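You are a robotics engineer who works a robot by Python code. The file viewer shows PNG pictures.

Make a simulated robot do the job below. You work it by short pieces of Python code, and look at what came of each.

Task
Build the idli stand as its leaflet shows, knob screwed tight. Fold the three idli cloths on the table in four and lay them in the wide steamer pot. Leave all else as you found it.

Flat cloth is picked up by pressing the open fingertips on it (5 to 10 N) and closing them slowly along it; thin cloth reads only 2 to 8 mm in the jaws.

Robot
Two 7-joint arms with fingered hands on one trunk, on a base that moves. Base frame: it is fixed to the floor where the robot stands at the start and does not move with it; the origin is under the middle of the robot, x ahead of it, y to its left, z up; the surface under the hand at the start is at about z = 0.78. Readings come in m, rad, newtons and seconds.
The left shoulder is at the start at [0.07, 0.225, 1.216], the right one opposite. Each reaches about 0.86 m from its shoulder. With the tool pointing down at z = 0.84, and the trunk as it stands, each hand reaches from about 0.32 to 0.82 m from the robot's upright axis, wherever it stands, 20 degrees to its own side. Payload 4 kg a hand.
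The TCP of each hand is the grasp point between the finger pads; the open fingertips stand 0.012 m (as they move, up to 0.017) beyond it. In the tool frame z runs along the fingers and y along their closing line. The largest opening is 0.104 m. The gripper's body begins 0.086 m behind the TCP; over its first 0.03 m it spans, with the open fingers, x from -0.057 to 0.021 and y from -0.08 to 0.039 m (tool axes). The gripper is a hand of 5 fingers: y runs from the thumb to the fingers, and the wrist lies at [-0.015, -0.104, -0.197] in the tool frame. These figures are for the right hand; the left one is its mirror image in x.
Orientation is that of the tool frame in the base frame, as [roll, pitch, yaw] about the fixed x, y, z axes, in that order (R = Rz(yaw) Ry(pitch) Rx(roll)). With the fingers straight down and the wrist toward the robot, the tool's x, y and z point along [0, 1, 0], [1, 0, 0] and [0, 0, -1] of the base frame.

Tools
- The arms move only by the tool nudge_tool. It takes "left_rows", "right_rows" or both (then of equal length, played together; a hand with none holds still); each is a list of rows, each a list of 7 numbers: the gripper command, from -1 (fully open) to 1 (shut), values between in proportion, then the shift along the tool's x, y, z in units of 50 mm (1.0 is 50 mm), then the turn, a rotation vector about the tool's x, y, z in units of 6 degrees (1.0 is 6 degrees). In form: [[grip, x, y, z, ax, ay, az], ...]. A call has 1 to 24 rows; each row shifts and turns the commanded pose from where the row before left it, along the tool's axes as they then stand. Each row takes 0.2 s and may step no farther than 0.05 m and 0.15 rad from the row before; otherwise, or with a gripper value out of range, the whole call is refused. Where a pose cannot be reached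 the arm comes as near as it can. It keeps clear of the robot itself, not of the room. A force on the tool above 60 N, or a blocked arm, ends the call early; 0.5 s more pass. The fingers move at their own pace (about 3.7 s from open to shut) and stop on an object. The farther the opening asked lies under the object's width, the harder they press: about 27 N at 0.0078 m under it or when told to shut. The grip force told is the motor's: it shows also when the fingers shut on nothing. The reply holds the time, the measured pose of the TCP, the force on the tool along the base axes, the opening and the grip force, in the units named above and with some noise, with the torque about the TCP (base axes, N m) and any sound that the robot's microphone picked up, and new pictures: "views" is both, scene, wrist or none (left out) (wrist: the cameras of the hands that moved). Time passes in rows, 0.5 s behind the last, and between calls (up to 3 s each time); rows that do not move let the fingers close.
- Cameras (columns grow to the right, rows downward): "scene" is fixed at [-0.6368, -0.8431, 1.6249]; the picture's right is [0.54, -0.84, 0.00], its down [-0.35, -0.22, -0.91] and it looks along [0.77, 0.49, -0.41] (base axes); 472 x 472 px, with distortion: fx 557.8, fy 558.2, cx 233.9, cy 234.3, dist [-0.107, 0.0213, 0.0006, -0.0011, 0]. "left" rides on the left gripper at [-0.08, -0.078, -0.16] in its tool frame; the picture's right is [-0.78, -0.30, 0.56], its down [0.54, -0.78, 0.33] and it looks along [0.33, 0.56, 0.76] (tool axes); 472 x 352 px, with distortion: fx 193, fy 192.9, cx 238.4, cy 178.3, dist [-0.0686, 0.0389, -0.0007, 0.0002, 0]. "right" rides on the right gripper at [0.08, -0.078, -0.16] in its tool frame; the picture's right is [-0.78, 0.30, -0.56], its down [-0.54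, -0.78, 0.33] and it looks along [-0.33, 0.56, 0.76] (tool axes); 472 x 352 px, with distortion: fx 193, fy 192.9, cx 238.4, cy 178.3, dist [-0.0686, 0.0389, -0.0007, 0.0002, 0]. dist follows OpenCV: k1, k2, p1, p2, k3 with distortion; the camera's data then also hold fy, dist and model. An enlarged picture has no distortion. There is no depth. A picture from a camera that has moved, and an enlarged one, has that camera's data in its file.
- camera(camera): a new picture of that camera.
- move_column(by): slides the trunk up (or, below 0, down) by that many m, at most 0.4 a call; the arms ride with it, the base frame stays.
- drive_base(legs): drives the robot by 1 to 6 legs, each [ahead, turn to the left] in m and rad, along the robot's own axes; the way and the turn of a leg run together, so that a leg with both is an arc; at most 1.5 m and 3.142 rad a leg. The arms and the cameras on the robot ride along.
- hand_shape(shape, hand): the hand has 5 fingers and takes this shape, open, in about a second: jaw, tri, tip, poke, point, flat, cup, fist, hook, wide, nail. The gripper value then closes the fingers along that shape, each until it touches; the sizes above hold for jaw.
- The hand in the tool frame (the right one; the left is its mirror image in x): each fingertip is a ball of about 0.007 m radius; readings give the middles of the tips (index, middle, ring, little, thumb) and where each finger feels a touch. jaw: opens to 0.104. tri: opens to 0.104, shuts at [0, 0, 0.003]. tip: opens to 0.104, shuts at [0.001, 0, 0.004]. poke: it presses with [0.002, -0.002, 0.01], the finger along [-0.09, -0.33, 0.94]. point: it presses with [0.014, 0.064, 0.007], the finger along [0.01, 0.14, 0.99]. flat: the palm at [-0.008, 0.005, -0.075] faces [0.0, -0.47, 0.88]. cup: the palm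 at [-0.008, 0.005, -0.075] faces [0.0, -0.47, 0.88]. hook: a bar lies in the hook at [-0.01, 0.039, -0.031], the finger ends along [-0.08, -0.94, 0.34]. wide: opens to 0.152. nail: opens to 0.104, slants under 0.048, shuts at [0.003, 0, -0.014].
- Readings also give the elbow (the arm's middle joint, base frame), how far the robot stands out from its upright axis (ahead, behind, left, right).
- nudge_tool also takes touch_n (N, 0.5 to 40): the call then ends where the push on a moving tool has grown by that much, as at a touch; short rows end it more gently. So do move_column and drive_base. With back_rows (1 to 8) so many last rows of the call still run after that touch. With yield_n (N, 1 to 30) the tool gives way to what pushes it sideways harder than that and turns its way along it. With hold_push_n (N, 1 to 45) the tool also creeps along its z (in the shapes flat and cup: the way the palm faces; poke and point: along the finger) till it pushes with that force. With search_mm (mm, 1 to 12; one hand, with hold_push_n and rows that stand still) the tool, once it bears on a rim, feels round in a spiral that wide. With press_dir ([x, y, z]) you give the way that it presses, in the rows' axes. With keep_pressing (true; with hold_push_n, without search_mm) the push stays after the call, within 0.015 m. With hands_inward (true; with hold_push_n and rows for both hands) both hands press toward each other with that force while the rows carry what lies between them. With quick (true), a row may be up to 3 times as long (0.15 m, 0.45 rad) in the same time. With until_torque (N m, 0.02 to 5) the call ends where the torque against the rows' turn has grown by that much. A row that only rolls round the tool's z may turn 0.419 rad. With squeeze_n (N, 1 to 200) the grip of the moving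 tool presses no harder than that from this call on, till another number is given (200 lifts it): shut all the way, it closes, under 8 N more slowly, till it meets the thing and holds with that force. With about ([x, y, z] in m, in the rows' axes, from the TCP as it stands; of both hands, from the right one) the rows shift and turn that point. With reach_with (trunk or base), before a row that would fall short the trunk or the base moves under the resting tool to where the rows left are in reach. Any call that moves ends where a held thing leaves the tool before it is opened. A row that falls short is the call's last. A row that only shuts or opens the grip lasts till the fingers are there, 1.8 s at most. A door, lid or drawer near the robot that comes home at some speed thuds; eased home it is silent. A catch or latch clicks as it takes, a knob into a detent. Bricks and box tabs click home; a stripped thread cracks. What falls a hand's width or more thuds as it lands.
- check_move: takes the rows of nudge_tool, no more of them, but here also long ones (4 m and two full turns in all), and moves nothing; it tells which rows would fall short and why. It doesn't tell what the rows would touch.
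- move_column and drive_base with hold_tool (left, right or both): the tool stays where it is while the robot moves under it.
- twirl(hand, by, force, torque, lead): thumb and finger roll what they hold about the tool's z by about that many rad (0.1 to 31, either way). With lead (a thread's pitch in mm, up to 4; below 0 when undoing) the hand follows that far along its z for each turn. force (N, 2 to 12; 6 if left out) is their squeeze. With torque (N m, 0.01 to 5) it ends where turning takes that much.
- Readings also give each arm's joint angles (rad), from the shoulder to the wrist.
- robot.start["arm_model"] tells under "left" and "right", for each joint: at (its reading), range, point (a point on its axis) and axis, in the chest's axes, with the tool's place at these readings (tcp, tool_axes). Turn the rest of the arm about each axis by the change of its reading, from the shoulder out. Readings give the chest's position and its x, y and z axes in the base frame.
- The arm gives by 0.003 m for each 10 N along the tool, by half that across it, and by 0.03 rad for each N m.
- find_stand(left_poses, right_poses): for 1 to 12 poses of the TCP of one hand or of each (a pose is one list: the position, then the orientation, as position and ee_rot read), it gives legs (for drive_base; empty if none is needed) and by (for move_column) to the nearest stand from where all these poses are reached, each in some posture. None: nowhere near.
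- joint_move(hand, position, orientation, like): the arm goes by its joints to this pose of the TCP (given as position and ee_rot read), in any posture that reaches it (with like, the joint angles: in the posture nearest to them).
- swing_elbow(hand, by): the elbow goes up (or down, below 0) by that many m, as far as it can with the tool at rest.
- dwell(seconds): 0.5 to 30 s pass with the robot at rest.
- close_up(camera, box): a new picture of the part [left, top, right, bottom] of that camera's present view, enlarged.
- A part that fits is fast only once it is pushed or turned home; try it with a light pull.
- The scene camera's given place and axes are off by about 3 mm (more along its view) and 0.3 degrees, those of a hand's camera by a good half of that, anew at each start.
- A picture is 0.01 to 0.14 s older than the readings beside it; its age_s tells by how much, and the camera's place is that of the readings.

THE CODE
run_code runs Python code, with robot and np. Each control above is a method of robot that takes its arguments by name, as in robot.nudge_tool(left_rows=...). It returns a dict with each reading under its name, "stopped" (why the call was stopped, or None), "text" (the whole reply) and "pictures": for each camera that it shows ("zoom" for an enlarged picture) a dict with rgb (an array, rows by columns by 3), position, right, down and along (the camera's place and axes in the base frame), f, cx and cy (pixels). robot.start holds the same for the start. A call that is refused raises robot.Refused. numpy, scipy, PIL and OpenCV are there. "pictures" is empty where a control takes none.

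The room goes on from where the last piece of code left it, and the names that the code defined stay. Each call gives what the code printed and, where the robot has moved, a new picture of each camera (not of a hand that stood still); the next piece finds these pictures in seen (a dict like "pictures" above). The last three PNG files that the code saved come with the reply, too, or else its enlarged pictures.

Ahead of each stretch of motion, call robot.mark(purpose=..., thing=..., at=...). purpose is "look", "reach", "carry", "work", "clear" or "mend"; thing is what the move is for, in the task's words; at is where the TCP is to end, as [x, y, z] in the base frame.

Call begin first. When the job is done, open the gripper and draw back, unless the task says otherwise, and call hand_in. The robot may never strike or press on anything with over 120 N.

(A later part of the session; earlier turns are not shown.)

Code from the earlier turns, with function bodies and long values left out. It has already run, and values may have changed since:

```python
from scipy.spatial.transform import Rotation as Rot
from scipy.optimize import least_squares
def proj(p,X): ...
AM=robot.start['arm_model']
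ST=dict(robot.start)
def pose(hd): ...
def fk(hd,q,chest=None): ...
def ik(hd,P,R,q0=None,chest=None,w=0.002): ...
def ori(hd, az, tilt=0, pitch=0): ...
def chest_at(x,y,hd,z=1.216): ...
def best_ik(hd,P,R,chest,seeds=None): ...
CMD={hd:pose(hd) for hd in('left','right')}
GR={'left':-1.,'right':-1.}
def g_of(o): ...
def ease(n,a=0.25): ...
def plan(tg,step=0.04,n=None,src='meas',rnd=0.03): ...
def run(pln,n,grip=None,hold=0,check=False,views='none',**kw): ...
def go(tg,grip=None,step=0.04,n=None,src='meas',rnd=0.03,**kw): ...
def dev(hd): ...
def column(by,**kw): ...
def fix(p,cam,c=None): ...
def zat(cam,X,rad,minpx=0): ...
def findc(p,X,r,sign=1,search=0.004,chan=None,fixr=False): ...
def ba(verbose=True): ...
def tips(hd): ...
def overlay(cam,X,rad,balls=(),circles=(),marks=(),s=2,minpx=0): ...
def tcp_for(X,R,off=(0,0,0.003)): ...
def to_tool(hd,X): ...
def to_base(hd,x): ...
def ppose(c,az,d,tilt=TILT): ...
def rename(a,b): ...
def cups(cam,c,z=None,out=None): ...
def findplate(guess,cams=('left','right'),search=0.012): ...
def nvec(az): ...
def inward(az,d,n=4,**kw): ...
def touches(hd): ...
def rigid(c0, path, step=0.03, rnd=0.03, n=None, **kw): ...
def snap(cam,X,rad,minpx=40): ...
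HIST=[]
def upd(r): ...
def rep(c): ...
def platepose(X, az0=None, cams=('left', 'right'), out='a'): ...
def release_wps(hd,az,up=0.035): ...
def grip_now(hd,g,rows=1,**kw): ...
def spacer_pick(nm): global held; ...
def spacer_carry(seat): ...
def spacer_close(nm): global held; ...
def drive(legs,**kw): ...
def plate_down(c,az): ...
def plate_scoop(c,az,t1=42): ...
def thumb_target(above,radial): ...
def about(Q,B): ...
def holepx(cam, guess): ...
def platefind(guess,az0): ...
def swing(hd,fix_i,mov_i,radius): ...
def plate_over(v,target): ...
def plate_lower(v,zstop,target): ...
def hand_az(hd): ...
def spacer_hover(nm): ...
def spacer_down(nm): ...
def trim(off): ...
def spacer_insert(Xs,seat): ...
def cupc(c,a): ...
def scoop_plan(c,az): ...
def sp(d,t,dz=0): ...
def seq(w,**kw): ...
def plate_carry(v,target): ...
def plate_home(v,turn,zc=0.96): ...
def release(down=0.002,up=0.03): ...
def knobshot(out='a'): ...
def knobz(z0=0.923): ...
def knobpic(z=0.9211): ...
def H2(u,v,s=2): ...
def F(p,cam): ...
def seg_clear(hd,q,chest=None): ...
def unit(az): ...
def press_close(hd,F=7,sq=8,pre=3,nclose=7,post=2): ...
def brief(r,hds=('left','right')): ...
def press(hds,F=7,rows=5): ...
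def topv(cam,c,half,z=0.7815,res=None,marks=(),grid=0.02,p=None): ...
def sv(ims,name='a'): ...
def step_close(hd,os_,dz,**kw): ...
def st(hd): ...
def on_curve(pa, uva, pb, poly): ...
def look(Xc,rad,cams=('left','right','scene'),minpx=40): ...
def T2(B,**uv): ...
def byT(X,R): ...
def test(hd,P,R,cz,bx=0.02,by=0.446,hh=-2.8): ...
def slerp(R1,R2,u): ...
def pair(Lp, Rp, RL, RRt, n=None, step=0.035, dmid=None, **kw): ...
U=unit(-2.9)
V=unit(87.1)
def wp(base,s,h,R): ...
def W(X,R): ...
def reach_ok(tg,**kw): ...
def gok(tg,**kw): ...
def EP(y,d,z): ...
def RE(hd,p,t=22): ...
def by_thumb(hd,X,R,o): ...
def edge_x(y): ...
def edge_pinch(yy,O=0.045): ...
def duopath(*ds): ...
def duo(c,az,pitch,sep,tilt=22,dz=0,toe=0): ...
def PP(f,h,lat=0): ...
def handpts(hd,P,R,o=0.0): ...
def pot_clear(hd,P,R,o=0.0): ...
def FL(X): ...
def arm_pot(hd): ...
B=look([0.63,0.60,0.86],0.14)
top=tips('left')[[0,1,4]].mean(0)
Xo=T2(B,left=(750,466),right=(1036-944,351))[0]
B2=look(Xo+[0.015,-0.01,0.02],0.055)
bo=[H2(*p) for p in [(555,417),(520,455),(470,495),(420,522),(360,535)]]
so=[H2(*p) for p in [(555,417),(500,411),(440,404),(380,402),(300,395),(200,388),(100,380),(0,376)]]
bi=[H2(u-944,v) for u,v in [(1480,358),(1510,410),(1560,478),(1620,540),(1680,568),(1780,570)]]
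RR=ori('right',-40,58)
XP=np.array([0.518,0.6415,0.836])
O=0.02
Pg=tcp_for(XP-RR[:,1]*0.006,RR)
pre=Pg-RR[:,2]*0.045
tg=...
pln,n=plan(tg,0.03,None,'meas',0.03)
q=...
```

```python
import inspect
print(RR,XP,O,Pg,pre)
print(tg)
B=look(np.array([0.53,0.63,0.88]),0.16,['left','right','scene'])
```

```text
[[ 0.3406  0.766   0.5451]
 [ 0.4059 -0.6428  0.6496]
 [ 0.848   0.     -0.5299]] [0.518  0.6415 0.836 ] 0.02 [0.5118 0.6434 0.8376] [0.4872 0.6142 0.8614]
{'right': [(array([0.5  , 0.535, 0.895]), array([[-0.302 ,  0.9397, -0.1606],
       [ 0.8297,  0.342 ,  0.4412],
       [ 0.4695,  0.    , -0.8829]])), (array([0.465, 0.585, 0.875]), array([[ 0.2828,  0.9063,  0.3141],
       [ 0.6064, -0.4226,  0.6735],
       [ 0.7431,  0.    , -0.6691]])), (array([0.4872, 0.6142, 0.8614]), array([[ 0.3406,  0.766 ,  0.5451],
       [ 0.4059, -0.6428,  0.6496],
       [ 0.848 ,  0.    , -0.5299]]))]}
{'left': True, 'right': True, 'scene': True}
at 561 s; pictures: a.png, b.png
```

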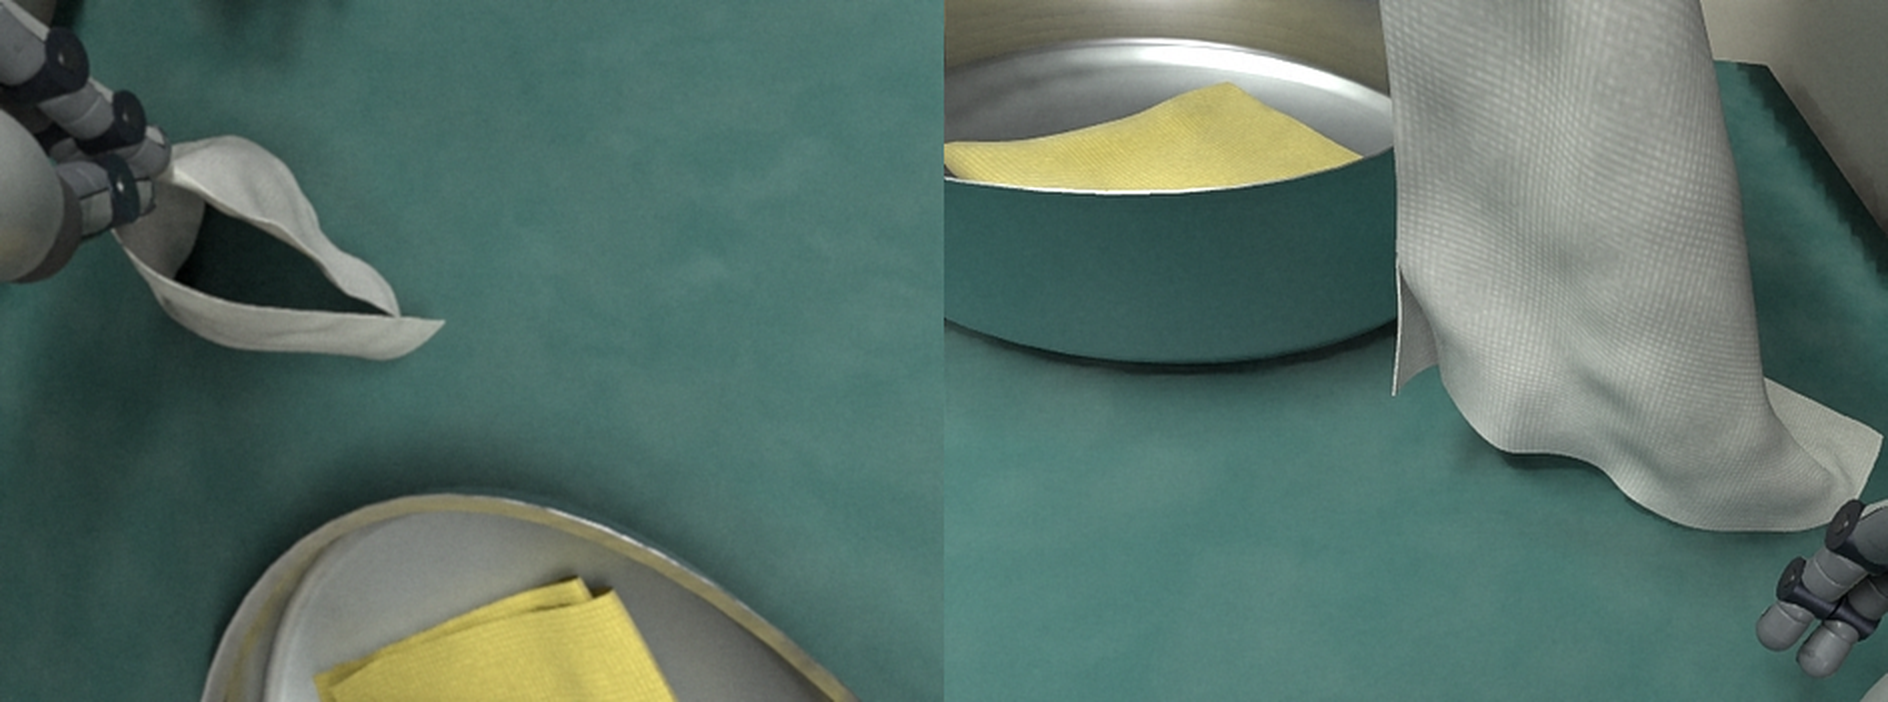

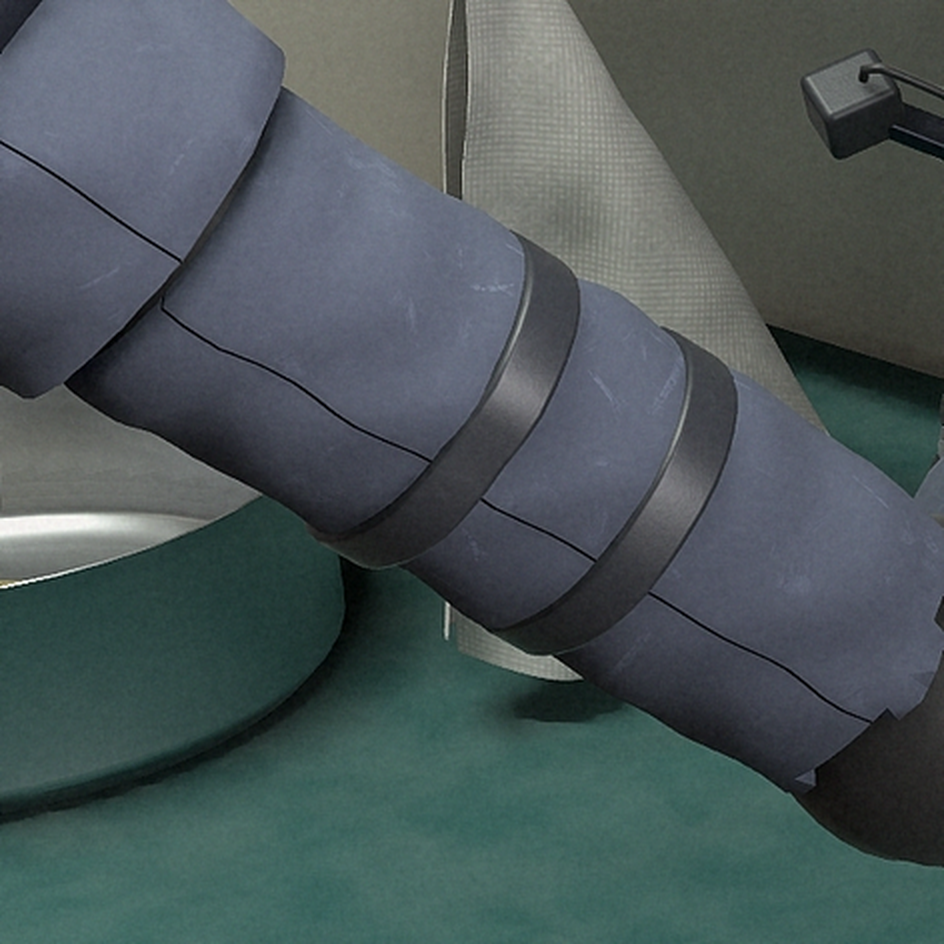

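```python
r=upd(robot.dwell(seconds=0.5)) if False else None
print({k:ST[k] for k in ST if 'right' in k and 'pic' not in k})
```

```text
{'right_position': [0.5802, 0.4399, 0.8802], 'right_ee_rot': [-3.14, -0.349, 2.357], 'right_contact_force': [-1.0, -0.8, -1.7], 'right_torque': [0.66, -0.19, -0.11], 'right_opening': 0.029, 'right_finger_force': 0.1, 'right_shape': 'tri', 'right_fingertips': [[0.0076, 0.021, 0.0042], [-0.0094, 0.0219, 0.004], [-0.0244, -0.0071, -0.0552], [-0.0375, -0.0077, -0.0622], [0.0, -0.0234, 0.0024]], 'right_joint angles': [0.681, 0.438, -0.653, 1.463, 1.169, -1.223, -0.15], 'right_elbow': [0.297, 0.16, 1.007], "right joints allow a turn about the tool's z of": [2.967, -1.396], 'right_mean force': [-1.02, -0.76, -1.71], 'stopped in row 2 (right hand)': 'the held thing left the tool; the commanded pose is now the measured one', 'stopped in row 5 (right hand)': 'the held thing left the tool; the commanded pose is now the measured one', 'stopped in row 9 (right hand)': 'the held thing left the tool; the commanded pose is now the measured one', 'stopped in row 1 (right hand)': 'the held thing left the tool; the commanded pose is now the measured one', 'right hand out of reach, approached as far as the arm can': 'row 8 (row 8: the arm is stretched; short by 0.013 m and 0.035 rad)'}
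at 561 s; pictures: none, as the robot has not moved
```

```python
tg={'right':[(np.array([0.515,0.53,0.915]),ori('right',25,20)),(np.array([0.468,0.580,0.885]),ori('right',-20,40)),(pre,RR)]}
pln,n=plan(tg,0.035)
q=np.array(ST['right_joint angles'])
for P,R in pln['right'][2]:
    q,e1,e2=ik('right',P,R,q)
    print(P.round(3),q.round(2),round(e1,4),'clear %.3f'%seg_clear('right',q),fk('right',q)[2][3].round(2),pot_clear('right',P,R,0.02))
print(reach_ok(tg,step=0.035))
```

```text
[0.575 0.447 0.883] [ 0.67  0.44 -0.66  1.51  1.13 -1.22 -0.08] 0.0 clear 0.032 [0.29 0.16 1.  ] (np.float64(0.2421), 2)
[0.566 0.459 0.888] [ 0.64  0.43 -0.66  1.58  1.07 -1.21  0.02] 0.0 clear 0.030 [0.29 0.16 1.  ] (np.float64(0.2295), 0)
[0.554 0.475 0.894] [ 0.61  0.42 -0.67  1.66  0.98 -1.21  0.16] 0.0 clear 0.027 [0.28 0.17 0.99] (np.float64(0.2118), 0)
[0.54  0.496 0.902] [ 0.58  0.39 -0.68  1.76  0.85 -1.24  0.33] 0.0 clear 0.027 [0.28 0.17 0.98] (np.float64(0.19), 0)
[0.523 0.519 0.91 ] [ 0.55  0.35 -0.7   1.85  0.69 -1.29  0.51] 0.0 clear 0.032 [0.27 0.19 0.97] (np.float64(0.1664), 0)
[0.511 0.534 0.912] [ 0.5   0.31 -0.71  1.92  0.57 -1.31  0.64] 0.0 clear 0.041 [0.26 0.2  0.96] (np.float64(0.1518), 0)
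[0.506 0.54  0.909] [ 0.44  0.29 -0.7   1.95  0.47 -1.3   0.74] 0.0 clear 0.051 [0.24 0.21 0.95] (np.float64(0.1452), 0)
[0.5   0.546 0.905] [ 0.37  0.26 -0.69  1.99  0.36 -1.28  0.83] 0.0 clear 0.066 [0.22 0.22 0.94] (np.float64(0.139), 0)
[0.494 0.552 0.902] [ 0.31  0.22 -0.69  2.01  0.25 -1.27  0.92] 0.0 clear 0.085 [0.21 0.23 0.93] (np.float64(0.1329), 0)
[0.488 0.558 0.898] [ 0.24  0.19 -0.69  2.03  0.13 -1.26  1.01] 0.0 clear 0.106 [0.19 0.24 0.92] (np.float64(0.1269), 0)
[0.483 0.565 0.894] [ 0.18  0.14 -0.7   2.05  0.01 -1.24  1.1 ] 0.0 clear 0.130 [0.17 0.25 0.91] (np.float64(0.1199), 16)
[0.477 0.571 0.891] [ 0.11  0.1  -0.7   2.05 -0.11 -1.22  1.18] 0.0 clear 0.155 [0.14 0.27 0.91] (np.float64(0.1113), 16)
[0.471 0.577 0.887] [ 0.05  0.05 -0.71  2.05 -0.23 -1.2   1.27] 0.0 clear 0.181 [0.12 0.28 0.9 ] (np.float64(0.1029), 16)
[0.47  0.584 0.882] [-0.01  0.01 -0.72  2.03 -0.35 -1.14  1.37] 0.0 clear 0.205 [0.1 0.3 0.9] (np.float64(0.0941), 16)
[0.474 0.591 0.877] [-0.06 -0.03 -0.72  1.98 -0.46 -1.05  1.48] 0.0 clear 0.225 [0.09 0.31 0.9 ] (np.float64(0.0851), 16)
[0.478 0.598 0.872] [-0.1  -0.08 -0.71  1.93 -0.58 -0.96  1.59] 0.0 clear 0.242 [0.07 0.32 0.91] (np.float64(0.0771), 16)
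[0.482 0.604 0.868] [-0.13 -0.12 -0.71  1.88 -0.69 -0.89  1.69] 0.0 clear 0.256 [0.06 0.34 0.91] (np.float64(0.0707), 16)
[0.484 0.609 0.865] [-0.16 -0.15 -0.7   1.84 -0.78 -0.84  1.78] 0.0 clear 0.266 [0.06 0.35 0.91] (np.float64(0.0657), 16)
[0.486 0.612 0.863] [-0.17 -0.18 -0.69  1.81 -0.85 -0.8   1.86] 0.0 clear 0.273 [0.05 0.36 0.91] (np.float64(0.0622), 16)
[0.487 0.614 0.861] [-0.18 -0.19 -0.69  1.79 -0.9  -0.78  1.91] 0.0 clear 0.278 [0.05 0.36 0.91] (np.float64(0.0599), 16)
True
at 561 s; pictures: scene
```

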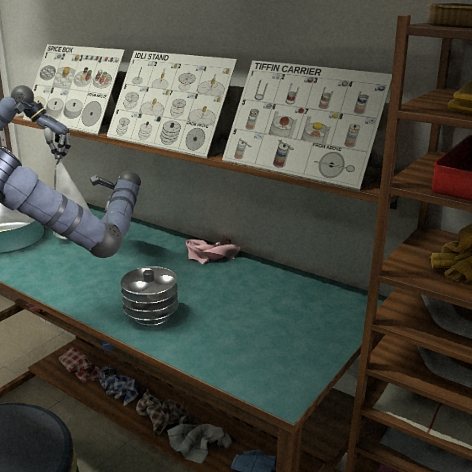

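```python
robot.mark(purpose='reach',thing='white idli cloth (second corner)',at=[float(v) for v in Pg])
r=go(tg,grip={'right':g_of(O)},step=0.035); brief(r)
B=look(np.array([0.512,0.637,0.835]),0.06,['left','right','scene'])
```

```text
left [0.5601 0.62   1.0998] F [-1.4, 0.1, -0.4] open 0.0 ff 9.3 el [0.347, 0.905, 1.117] None
right [0.4866 0.6141 0.8611] F [-0.3, -0.6, -1.3] open 0.0198 ff 0.0 el [0.095, 0.313, 0.903] None
t 565.0 stop None clear 0.221 {}
{'left': True, 'right': True, 'scene': True}
at 565 s; pictures: scene, right, a.png, b.png
```

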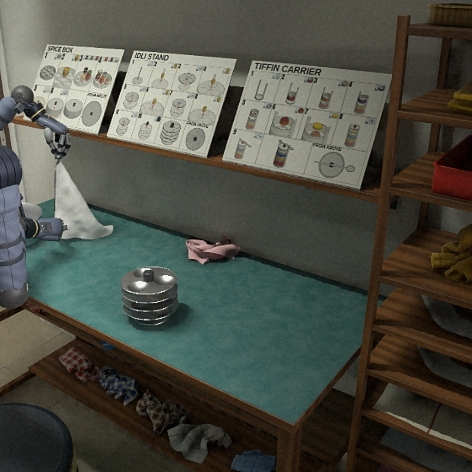

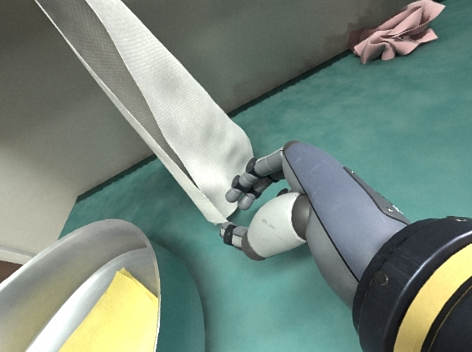

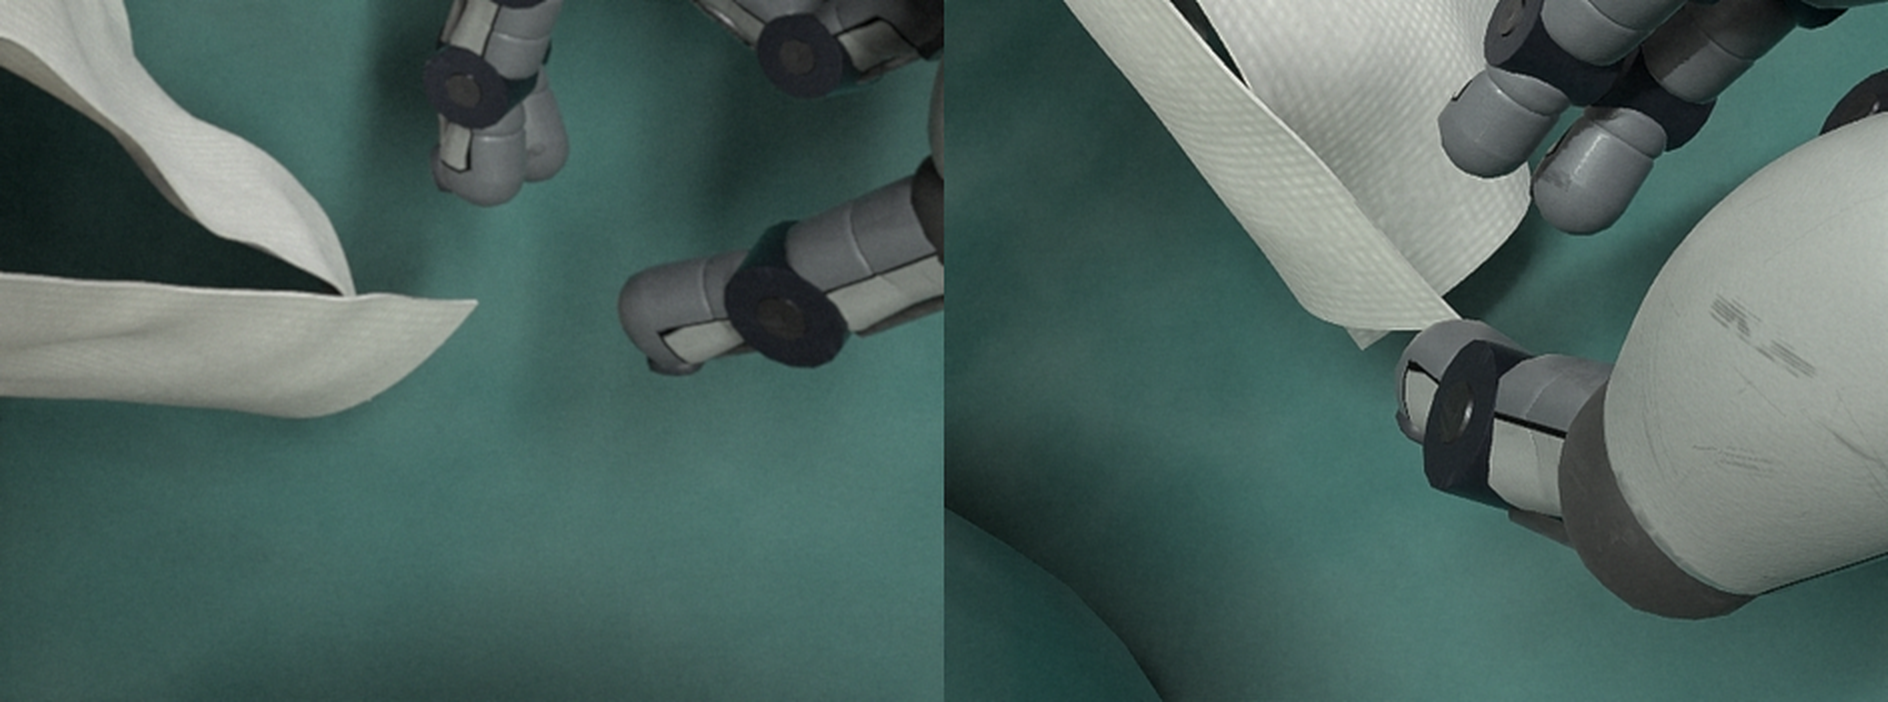

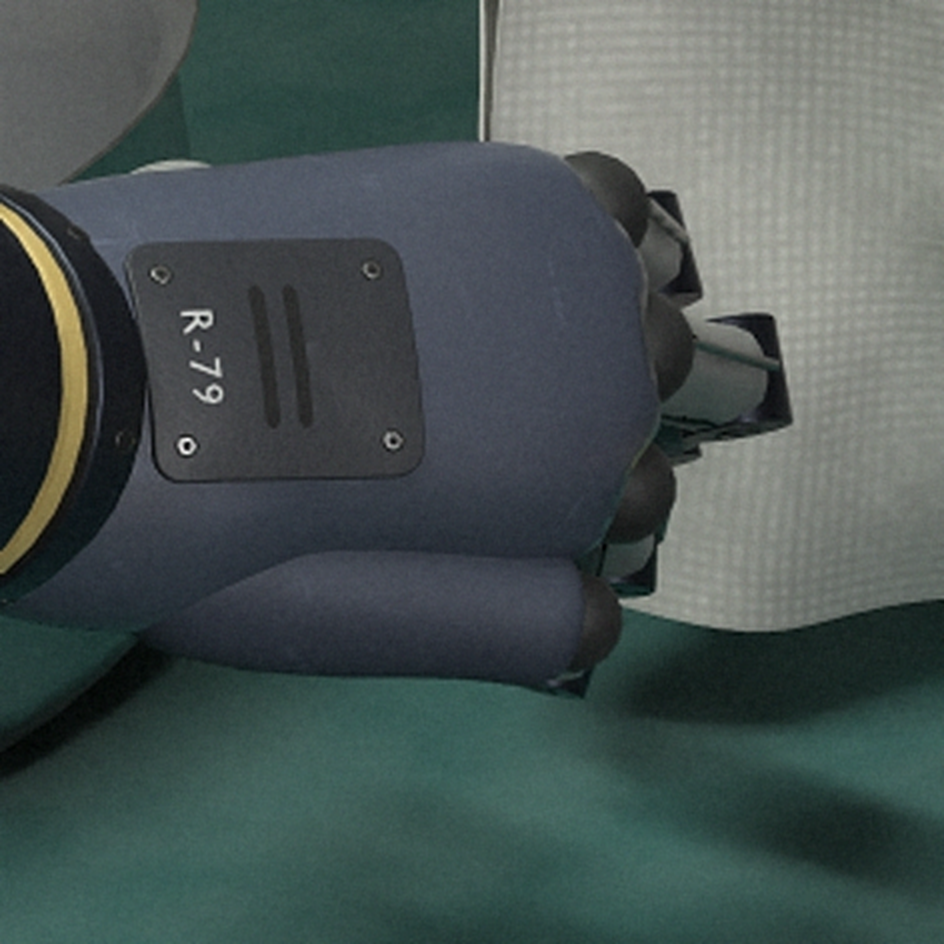

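```python
print(T2(B,left=(476,300),right=(524,328)))
print(proj(B['right'],np.array([0.5065,0.6316,0.825])))
r=go({'right':[(Pg,RR)]},step=0.015); brief(r,('right',))
print(tips('right'))
B=look(np.array([0.515,0.640,0.835]),0.05,['left','right'])
```

```text
(array([0.5086, 0.6307, 0.8229]), [[0.1, 0.4], [0.3, -0.3]])
[258.8694 166.8055]
right [0.5121 0.6435 0.8386] F [0.8, -3.3, 0.2] open 0.0198 ff 0.1 el [0.154, 0.314, 0.909] None
t 566.3 stop None clear 0.184 {}
[[0.5294 0.6385 0.8426]
 [0.5248 0.6325 0.8298]
 [0.4684 0.6022 0.8472]
 [0.4595 0.5934 0.8407]
 [0.5005 0.6565 0.8358]]
{'left': True, 'right': True}
at 567 s; pictures: scene, right, a.png
```

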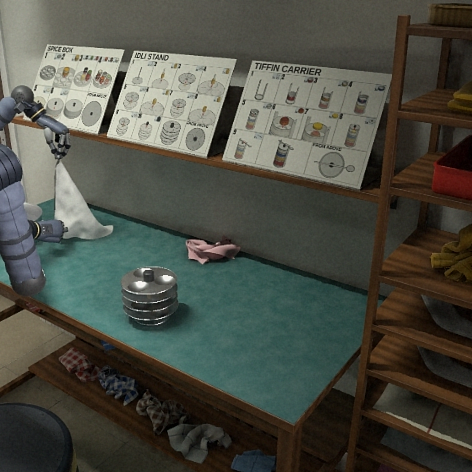

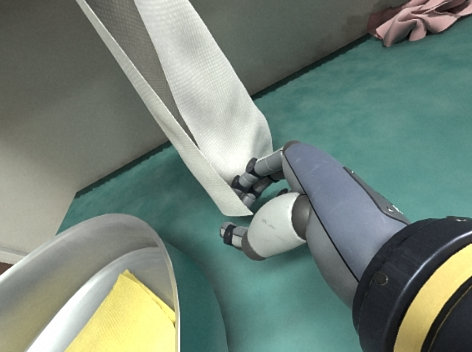

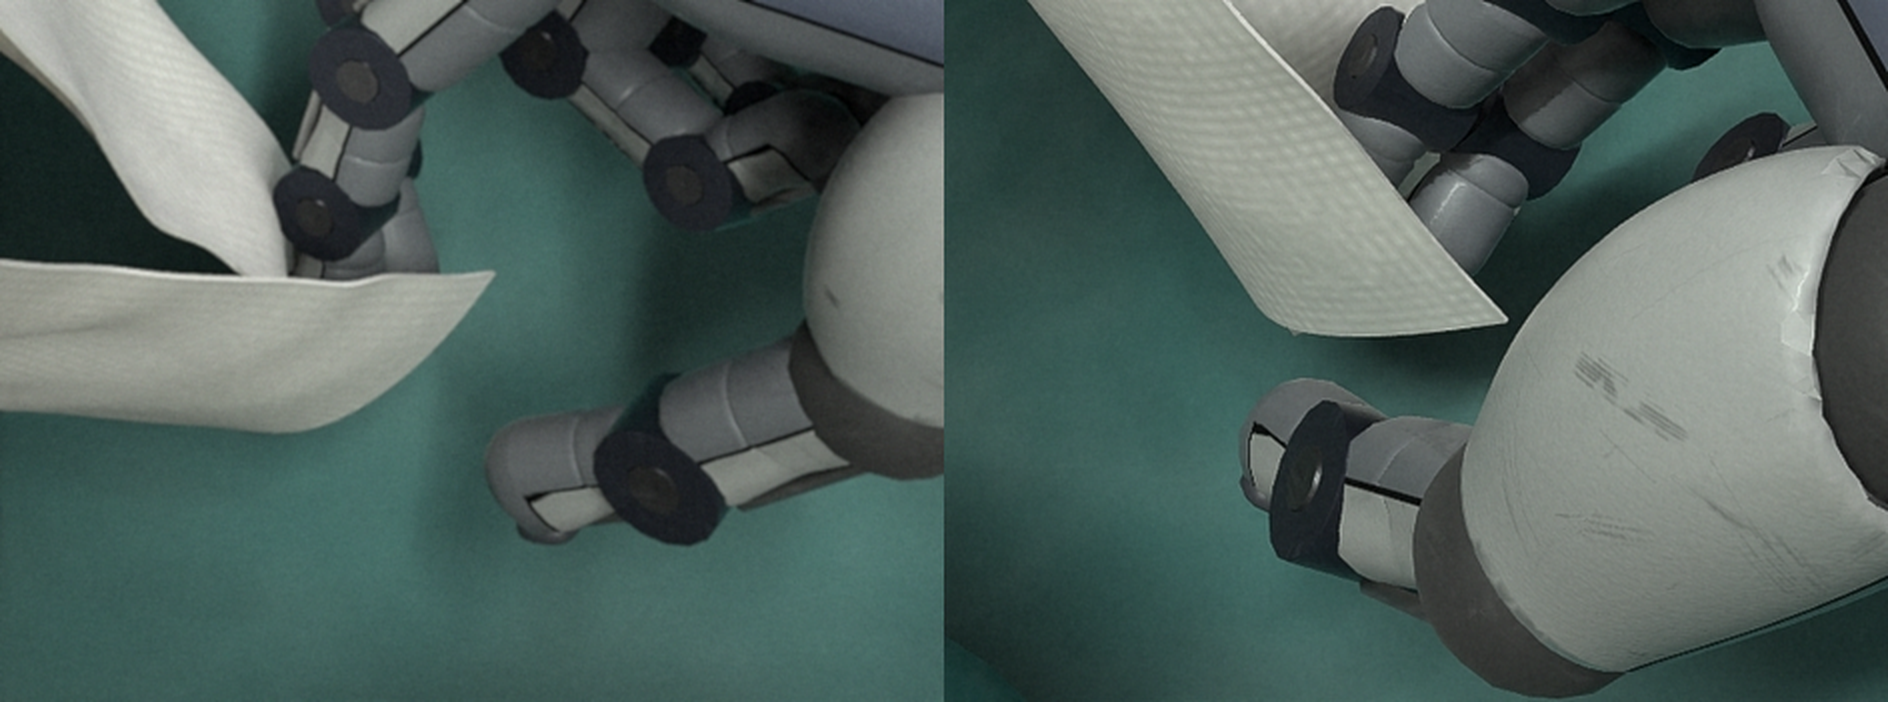

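```python
C,res=T2(B,left=(495,271),right=(564,321)); print(C,res)
P,R=pose('right'); print('corner in tool',(R.T@(C-P)).round(4))
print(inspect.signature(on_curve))
for uv in [(470,210),(400,125),(330,45)]:
    try:
        out=on_curve(B['right'],H2(*uv),B['left'],[H2(*p) for p in [(495,271),(430,275),(380,277),(340,283),(280,277),(150,270),(0,260)]])
        X=out[0] if isinstance(out,tuple) else out
        print(out,'tool',(R.T@(np.array(X)-P)).round(4))
    except Exception as e: print(e)
for uv in [(480,330),(400,336),(340,328)]:
    try:
        out=on_curve(B['right'],H2(*uv),B['left'],[H2(*p) for p in [(495,271),(465,320),(430,360),(380,400),(330,425),(280,433),(150,422)]])
        X=out[0] if isinstance(out,tuple) else out
        print(out,'tool',(R.T@(np.array(X)-P)).round(4))
    except Exception as e: print(e)
```

```text
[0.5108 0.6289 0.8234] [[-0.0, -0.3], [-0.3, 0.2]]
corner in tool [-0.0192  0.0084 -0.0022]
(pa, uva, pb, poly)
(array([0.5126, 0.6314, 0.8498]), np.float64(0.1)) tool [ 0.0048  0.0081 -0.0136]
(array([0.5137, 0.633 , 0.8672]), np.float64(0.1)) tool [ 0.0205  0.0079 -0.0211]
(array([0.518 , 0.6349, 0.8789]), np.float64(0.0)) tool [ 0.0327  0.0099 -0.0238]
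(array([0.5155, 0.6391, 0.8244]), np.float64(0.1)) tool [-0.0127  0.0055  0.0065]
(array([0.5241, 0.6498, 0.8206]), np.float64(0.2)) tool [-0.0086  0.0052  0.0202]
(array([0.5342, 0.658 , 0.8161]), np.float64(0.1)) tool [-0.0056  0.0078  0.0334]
at 567 s; pictures: none, as the robot has not moved
```

```python
robot.mark(purpose='work',thing='white idli cloth (pinch the second corner)',at=[float(v) for v in Pg])
r=upd(robot.nudge_tool(right_rows=[[1,0,0.05,0.02,0,0,0],[1,0,0.03,0,0,0,0],[1,0,0,0,0,0,0],[1,0,0,0,0,0,0],[1,0,0,0,0,0,0]],views='none',squeeze_n=10)); GR['right']=1.0; CMD['right']=pose('right')
brief(r)
B=look(np.array([0.517,0.640,0.835]),0.05,['left','right'])
```

```text
left [0.5601 0.6198 1.0998] F [-1.7, -1.3, -0.9] open 0.0 ff 10.6 el [0.347, 0.905, 1.118] None
right [0.5154 0.6414 0.8375] F [1.4, -2.1, -1.3] open 0.0 ff 7.4 el [0.155, 0.313, 0.91] None
t 568.1 stop None clear 0.183 {'left_mean force': [-1.66, -1.36, -0.81], 'right_mean force': [1.39, -1.96, -1.38]}
{'left': True, 'right': True}
at 570 s; pictures: scene, right, a.png
```

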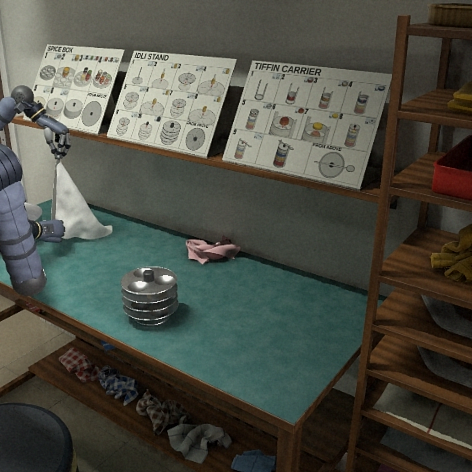

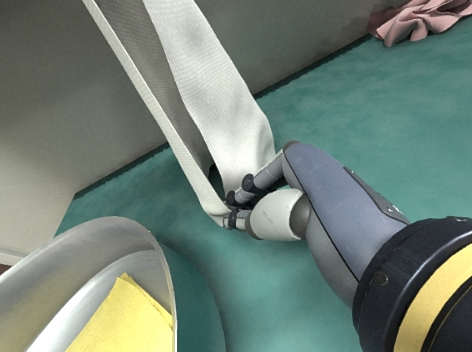

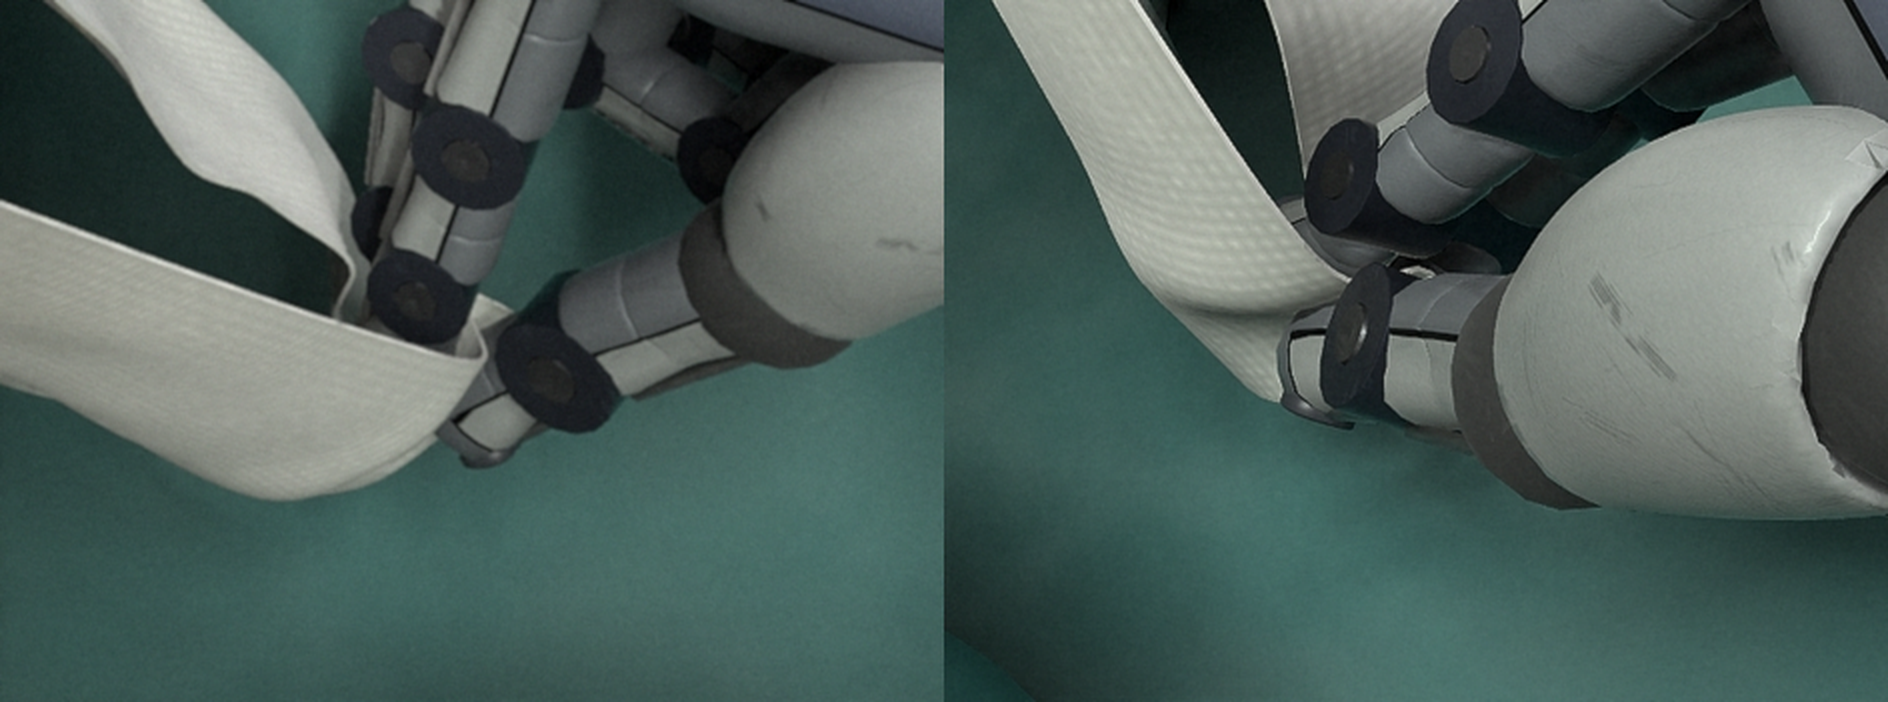

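```python
def atp(hd,R):
    # az,tilt,pitch from R
    s=least_squares(lambda v:Rot.from_matrix(ori(hd,*v)@R.T).as_rotvec(),[np.degrees(np.arctan2(R[1,1],R[0,1])),0,0]); return s.x.round(0)
for i,h in enumerate(HIST):
    if 'left_position' in h and 380<h.get('time_s',0)<530:
        o=[i,h['time_s'],np.round(h.get('robot x, y, heading',[0]),3)]
        for hd in ('left','right'):
            R=Rot.from_euler('xyz',h[hd+'_ee_rot']).as_matrix()
            o+=[np.round(h[hd+'_position'],3),atp(hd,R),h[hd+'_opening']]
        print(*o,[h[k] for k in h if 'chest' in k][0] if any('chest' in k for k in h) else '')
print(U,V)
```

```text
0.4451, 1.2317]
101 388.6 [ 0.02   0.447 -0.05 ] [0.6   0.5   0.895] [-30.  20.  -0.] 0.0389 [0.754 0.295 0.793] [ 44. -10.  -0.] 0.0191 [0.0194, 0.4443, 1.2316]
102 390.9 [ 0.02   0.447 -0.05 ] [0.599 0.5   0.896] [-30.  20.   0.] 0.0389 [0.755 0.296 0.793] [ 44. -11.   0.] 0.035 [0.0178, 0.4449, 1.2317]
103 392.6 [ 0.02   0.447 -0.05 ] [0.6   0.501 0.895] [-30.  20.  -0.] 0.0389 [0.751 0.295 0.792] [ 44. -36.  -0.] 0.037 [0.0189, 0.4449, 1.2316]
104 394.5 [ 0.02   0.447 -0.05 ] [0.599 0.5   0.896] [-30.  20.   0.] 0.0389 [0.751 0.295 0.792] [ 44. -36.  -0.] 0.036 [0.0176, 0.445, 1.2317]
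105 396.4 [ 0.02   0.447 -0.05 ] [0.599 0.501 0.895] [-30.  20.  -0.] 0.0389 [0.754 0.296 0.791] [ 44. -36.   1.] 0.0195 [0.0187, 0.4449, 1.2316]
106 397.7 [ 0.02   0.447 -0.05 ] [0.6   0.5   0.895] [-30.  20.  -0.] 0.0389 [0.746 0.285 0.792] [ 44. -36.  -0.] 0.0419 [0.0189, 0.4446, 1.2316]
107 399.5 [ 0.02   0.447 -0.05 ] [0.599 0.5   0.896] [-30.  20.   0.] 0.0389 [0.746 0.286 0.791] [ 44. -36.   0.] 0.032 [0.0178, 0.4448, 1.2316]
108 400.2 [ 0.02   0.447 -0.05 ] [0.599 0.5   0.896] [-30.  20.  -0.] 0.0389 [0.746 0.287 0.791] [ 44. -36.   0.] 0.031 [0.018, 0.4449, 1.2316]
109 400.9 [ 0.02   0.447 -0.05 ] [0.599 0.501 0.895] [-30.  20.  -0.] 0.0389 [0.747 0.287 0.791] [ 44. -36.   1.] 0.0304 [0.0182, 0.4449, 1.2316]
110 401.6 [ 0.02   0.447 -0.05 ] [0.599 0.501 0.896] [-30.  20.   0.] 0.0389 [0.746 0.287 0.791] [ 44. -36.   1.] 0.0254 [0.0179, 0.445, 1.2317]
111 402.4 [ 0.02   0.447 -0.048] [0.599 0.501 0.895] [-30.  20.  -0.] 0.0389 [0.748 0.288 0.791] [ 44. -36.   1.] 0.0215 [0.0186, 0.4451, 1.2317]
112 408.4 [ 0.02   0.447 -0.05 ] [0.6   0.499 0.895] [-30.  20.  -0.] 0.0389 [0.754 0.29  0.794] [ 85. -28.   0.] 0.0449 [0.0195, 0.4433, 1.2337]
113 409.1 [ 0.02   0.447 -0.05 ] [0.6   0.5   0.895] [-30.  20.   0.] 0.0389 [0.752 0.291 0.792] [ 85. -28.   0.] 0.0446 [0.0189, 0.4448, 1.2338]
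114 409.9 [ 0.02   0.447 -0.05 ] [0.599 0.5   0.893] [-30.  20.   0.] 0.0389 [0.752 0.291 0.792] [ 85. -28.   0.] 0.0452 [0.0185, 0.4447, 1.2323]
115 413.4 [ 0.02   0.447 -0.05 ] [0.599 0.501 0.893] [-30.  20.   0.] 0.0389 [0.752 0.294 0.793] [ 85. -28.   1.] 0.0 [0.018, 0.445, 1.2323]
116 416.2 [ 0.02   0.447 -0.05 ] [0.6   0.5   0.892] [-30.  20.   0.] 0.0389 [0.629 0.288 0.88 ] [40.  5. -0.] 0.0396 [0.0194, 0.4443, 1.23]
117 417.1 [ 0.02   0.447 -0.05 ] [0.6   0.5   0.892] [-30.  20.   0.] 0.0934 [0.63  0.288 0.88 ] [40.  5. -0.] 0.0396 [0.0195, 0.4443, 1.2302]
118 420.9 [ 0.02   0.447 -0.05 ] [0.671 0.44  0.848] [10. 18. -0.] 0.0323 [0.629 0.288 0.88 ] [40.  5. -0.] 0.0396 [0.0195, 0.4444, 1.2302]
119 422.3 [ 0.02   0.447 -0.05 ] [0.677 0.436 0.797] [10. 18. -0.] 0.0323 [0.629 0.288 0.88 ] [40.  5. -0.] 0.0396 [0.0195, 0.4444, 1.2325]
120 424.8 [ 0.02   0.447 -0.05 ] [0.677 0.436 0.798] [10. 18. -0.] 0.0 [0.629 0.288 0.88 ] [40.  5. -0.] 0.0396 [0.0194, 0.4443, 1.2325]
121 426.6 [ 0.02   0.447 -0.05 ] [0.598 0.499 0.889] [ 0. 18.  0.] 0.0 [0.629 0.288 0.88 ] [40.  5. -0.] 0.0396 [0.0194, 0.4445, 1.232]
122 427.7 [ 0.02   0.447 -0.05 ] [0.599 0.499 0.889] [ 0. 18.  0.] 0.0 [0.63  0.288 0.88 ] [40.  5. -0.] 0.0931 [0.0196, 0.4444, 1.232]
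123 430.2 [ 0.02   0.447 -0.05 ] [0.52  0.46  1.121] [-0. 25. -0.] 0.0 [0.52  0.259 0.9  ] [35. 25. -0.] 0.0452 [0.0193, 0.444, 1.2328]
124 439.3 [ 0.02   0.447 -0.05 ] [0.49  0.47  1.189] [-110.   -0.    0.] 0.0 [0.52 0.26 0.9 ] [35. 25. -0.] 0.0452 [0.0196, 0.4442, 1.2316]
125 440.5 [ 0.02   0.447 -0.05 ] [0.49  0.47  1.189] [-110.   -0.    0.] 0.0 [0.52 0.26 0.9 ] [35. 25. -0.] 0.0452 [0.0196, 0.4443, 1.2316]
126 443.7 [ 0.02   0.447 -0.05 ] [0.46 0.48 1.19] [-170.   -5.    0.] 0.0 [0.52 0.26 0.9 ] [35. 25. -0.] 0.0452 [0.0195, 0.4441, 1.2324]
127 445.1 [ 0.02   0.447 -0.05 ] [0.46 0.48 1.19] [-170.   -5.    0.] 0.0 [0.52 0.26 0.9 ] [35. 25. -0.] 0.0452 [0.0196, 0.4443, 1.2323]
128 451.4 [ 0.02   0.447 -0.05 ] [0.51 0.47 1.19] [-100.   -1.    0.] 0.0 [0.494 0.397 0.96 ] [-45.  60.   0.] 0.0373 [0.0195, 0.4446, 1.2321]
129 452.7 [ 0.02   0.447 -0.05 ] [0.51 0.47 1.19] [-100.   -1.    0.] 0.0 [0.494 0.396 0.96 ] [-45.  60.   0.] 0.0373 [0.0195, 0.4444, 1.2321]
130 454.8 [ 0.02   0.447 -0.05 ] [0.51 0.47 1.19] [-100.   -1.    0.] 0.0 [0.544 0.437 0.93 ] [-45.  60.  -0.] 0.0248 [0.0194, 0.4445, 1.2317]
131 458.4 [ 0.02   0.447 -0.05 ] [0.51 0.47 1.19] [-100.   -1.    0.] 0.0 [0.513 0.383 1.   ] [-15.  65.  -0.] 0.0248 [0.0196, 0.4442, 1.2326]
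132 460.3 [ 0.02   0.447 -0.05 ] [0.51 0.47 1.19] [-100.   -1.    0.] 0.0 [0.513 0.383 1.   ] [-15.  65.  -0.] 0.0248 [0.0195, 0.4443, 1.2326]
133 462.1 [ 0.02   0.447 -0.05 ] [0.511 0.47  1.269] [-100.   -1.    0.] 0.0 [0.513 0.383 1.079] [-15.  65.  -1.] 0.0248 [0.0199, 0.4443, 1.3121]
134 463.0 [ 0.02   0.447 -0.05 ] [0.51  0.47  1.269] [-100.   -1.    0.] 0.0 [0.513 0.383 1.08 ] [-15.  65.  -0.] 0.0248 [0.0195, 0.4443, 1.3121]
135 465.4 [ 0.02   0.447 -0.05 ] [0.51 0.47 1.27] [-100.   -1.    0.] 0.0 [0.554 0.453 1.136] [-15.  65.   0.] 0.0248 [0.0196, 0.4445, 1.3119]
136 469.2 [ 0.02   0.447 -0.05 ] [0.51  0.47  1.315] [-100.   -1.    0.] 0.0 [0.562 0.442 1.086] [-15.  65.  -0.] 0.0248 [0.0196, 0.4444, 1.3119]
137 470.3 [ 0.02   0.447 -0.05 ] [0.51  0.469 1.335] [-100.   -1.    0.] 0.0 [0.559 0.438 1.067] [-15.  65.   0.] 0.0248 [0.0194, 0.4443, 1.3124]
138 473.2 [ 0.02   0.447 -0.05 ] [0.51  0.469 1.334] [-100.   -1.    0.] 0.0 [0.549 0.44  1.066] [-15.  65.  -1.] 0.0 [0.0196, 0.4443, 1.3124]
139 476.0 [-0.162  0.454 -0.048] [0.326 0.478 1.335] [-100.   -0.    0.] 0.0 [0.365 0.449 1.068] [-15.  65.  -0.] 0.0 [-0.1646, 0.4533, 1.3125]
140 481.0 [-0.162  0.454 -0.048] [0.206 0.433 1.129] [-93.  10.   0.] 0.0 [0.466 0.42  1.129] [ 80. -10.  -0.] 0.0 [-0.1623, 0.4532, 1.3126]
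141 482.4 [-0.162  0.454 -0.048] [0.207 0.433 1.129] [-93.  10.   0.] 0.0 [0.467 0.42  1.129] [ 80. -10.  -0.] 0.0 [-0.1621, 0.4532, 1.3126]
142 487.9 [-0.162  0.454 -0.048] [0.208 0.55  0.893] [-93.  10.   0.] 0.0 [0.468 0.537 0.911] [ 82. -10.   0.] 0.0 [-0.1621, 0.4535, 1.3126]
143 491.6 [-0.162  0.454 -0.048] [0.224 0.376 1.084] [-93.  10.  -0.] 0.0 [0.484 0.363 1.104] [ 82. -10.   0.] 0.0 [-0.162, 0.4532, 1.313]
144 495.9 [-0.162  0.454 -0.048] [0.232 0.549 0.893] [-93.  10.  -0.] 0.0 [0.493 0.535 0.91 ] [ 82. -10.  -0.] 0.0 [-0.1622, 0.4532, 1.3122]
145 498.5 [-0.162  0.454 -0.048] [0.226 0.489 0.854] [-95. -10.  -8.] 0.0 [0.487 0.463 0.873] [84. -5. 15.] 0.0 [-0.1622, 0.4529, 1.3127]
146 500.9 [-0.162  0.454 -0.048] [0.224 0.449 0.803] [-95. -25. -15.] 0.0 [0.482 0.405 0.804] [ 66. -18.  20.] 0.0 [-0.162, 0.453, 1.3129]
147 502.1 [-0.162  0.454 -0.048] [0.219 0.421 0.802] [-95. -25. -15.] 0.0 [0.484 0.411 0.801] [ 66. -18.  20.] 0.0 [-0.1623, 0.4532, 1.3129]
148 503.7 [-0.162  0.454 -0.048] [0.22  0.418 0.802] [-95. -25. -15.] 0.0304 [0.484 0.406 0.802] [ 66. -18.  20.] 0.0307 [-0.1622, 0.4531, 1.3129]
149 507.5 [-0.162  0.454 -0.048] [0.2   0.431 0.878] [-70.  -5.  10.] 0.0304 [0.46  0.35  0.879] [45. -0. 15.] 0.0304 [-0.1621, 0.4535, 1.3134]
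150 510.8 [-0.162  0.454 -0.048] [0.204 0.529 0.784] [-3. 22. 55.] 0.0449 [0.199 0.428 0.784] [-4. 22. 55.] 0.0442 [-0.1623, 0.4534, 1.312]
151 511.8 [-0.162  0.454 -0.048] [0.24  0.528 0.783] [-3. 21. 55.] 0.0449 [0.235 0.425 0.784] [-3. 22. 55.] 0.0442 [-0.1623, 0.4533, 1.3125]
152 514.6 [-0.162  0.454 -0.048] [0.236 0.528 0.796] [-3. 22. 34.] 0.0 [0.231 0.425 0.796] [-3. 22. 34.] 0.0 [-0.1623, 0.4532, 1.3121]
153 518.7 [-0.162  0.454 -0.048] [0.402 0.521 1.182] [-3. 22. 12.] 0.0 [0.398 0.414 1.181] [-3. 22. 12.] 0.0 [-0.162, 0.4534, 1.3123]
154 523.1 [-0.012  0.499  0.665] [0.369 0.921 1.183] [38. 22. 12.] 0.0 [0.436 0.838 1.181] [38. 22. 12.] 0.0 [-0.013, 0.5001, 1.3124]
155 524.1 [-0.012  0.499  0.665] [0.369 0.922 1.182] [38. 22. 12.] 0.0 [0.436 0.838 1.181] [38. 22. 12.] 0.0 [-0.0129, 0.5004, 1.3124]
156 526.2 [-0.012  0.499  0.665] [0.473 0.92  1.097] [29. 16. 10.] 0.0 [0.536 0.835 1.097] [45. 16. 10.] 0.0 [-0.013, 0.5001, 1.3124]
[ 0.9987 -0.0506  0.    ] [0.0506 0.9987 0.    ]
at 570 s; pictures: none, as the robot has not moved
```

```python
def ikm(hd,X,R,cz,bx,by,hh):
    ch=chest_at(bx,by,hh,cz); q,e,m=best_ik(hd,tcp_for(X,R),R,ch)
    return '%.3f/%.2f'%(e,m),q,fk(hd,q,ch)[2][3]
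poses=[('hang',[0.222,0.56,1.09],(-60,0,0),[0.484,0.55,1.09],(-82,-10,0)),
       ('lay',[0.214,0.40,0.905],(-60,0,0),[0.476,0.39,0.905],(-82,-10,0)),
       ('put',[0.222,0.53,0.80],(-60,-5,15),[0.484,0.52,0.80],(-66,-18,20))]
for cz in (1.23,1.31):
  for by in (0.51,0.45):
    print('cz',cz,'by',by)
    for nm,a,oa,b,ob in poses:
        A=ikm('right',a,ori('right',*oa),cz,-0.16,by,-2.8); Bq=ikm('left',b,ori('left',*ob),cz,-0.16,by,-2.8)
        print('  ',nm,'R',A[0],A[1].round(2),A[2].round(2),'L',Bq[0],Bq[1].round(2))
print(np.array(AM['right']['range']).round(2))
```

```text
cz 1.23 by 0.51
   hang R 0.000/0.17 [ 2.25 -0.23 -1.89  1.72  1.96 -1.67  2.72] [0.15 0.36 1.43] L 0.000/0.77 [ 1.47  0.48 -1.21  1.27  1.65 -1.23 -0.69]
   lay R 0.000/0.01 [-0.03 -0.33 -0.59  2.14 -1.08 -1.99  0.97] [-0.09  0.4   0.92] L 0.000/0.47 [ 1.2   0.06 -1.28  0.95  1.37 -0.94 -0.69]
   put R 0.002/0.00 [ 0.11 -0.4  -0.89  1.35 -1.08 -2.01  1.6 ] [-0.05  0.42  0.94] L 0.000/0.82 [ 0.7   0.42 -0.99  1.27  1.11 -0.43 -0.71]
cz 1.23 by 0.45
   hang R 0.000/0.02 [ 2.19 -0.39 -1.84  1.49  1.94 -1.75  2.69] [0.15 0.35 1.4 ] L 0.000/0.74 [ 1.46  0.6  -1.19  1.31  1.71 -1.27 -0.79]
   lay R 0.000/0.00 [ 1.66  0.01 -2.06  1.99  1.36 -1.73  3.  ] [0.23 0.22 1.25] L 0.000/0.63 [ 1.15  0.22 -1.21  1.11  1.35 -0.98 -0.71]
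   put R 0.029/0.00 [ 0.19 -0.4  -1.05  1.27 -0.89 -2.01  1.75] [-0.03  0.36  0.94] L 0.000/0.88 [ 0.59  0.48 -0.79  1.3   1.27 -0.53 -0.97]
cz 1.31 by 0.51
   hang R 0.000/0.14 [ 2.01 -0.26 -1.94  1.74  1.77 -1.67  2.85] [0.19 0.37 1.44] L 0.000/0.86 [ 1.3   0.48 -1.17  1.29  1.54 -1.15 -0.74]
   lay R 0.000/0.15 [-0.1  -0.21 -0.58  2.   -0.93 -1.86  1.21] [-0.11  0.36  0.99] L 0.000/0.39 [ 1.09 -0.01 -1.27  0.76  1.37 -0.83 -0.86]
   put R 0.000/0.04 [ 0.19 -0.37 -0.96  1.08 -0.87 -1.92  1.88] [-0.03  0.41  1.01] L 0.000/0.67 [ 0.61  0.27 -0.88  0.97  1.46 -0.37 -1.28]
cz 1.31 by 0.45
   hang R 0.000/0.00 [ 1.91 -0.4  -1.87  1.51  1.72 -1.79  2.81] [0.19 0.35 1.4 ] L 0.000/0.82 [ 1.28  0.6  -1.14  1.32  1.6  -1.18 -0.84]
   lay R 0.000/0.09 [-0.05 -0.28 -0.7   1.86 -0.97 -1.92  1.33] [-0.1   0.33  1.  ] L 0.000/0.56 [ 1.03  0.16 -1.19  0.94  1.33 -0.88 -0.87]
   put R 0.011/0.00 [ 0.59 -0.4  -1.58  0.88  0.06 -2.01  2.32] [0.07 0.36 1.06] L 0.000/0.88 [ 0.78  0.48 -1.31  1.   -0.87  0.22  1.44]
[[-1.15  2.97]
 [-0.4   2.57]
 [-2.57  2.57]
 [ 0.03  2.51]
 [-2.86  2.86]
 [-2.01  2.01]
 [-3.    3.  ]]
at 570 s; pictures: none, as the robot has not moved
```

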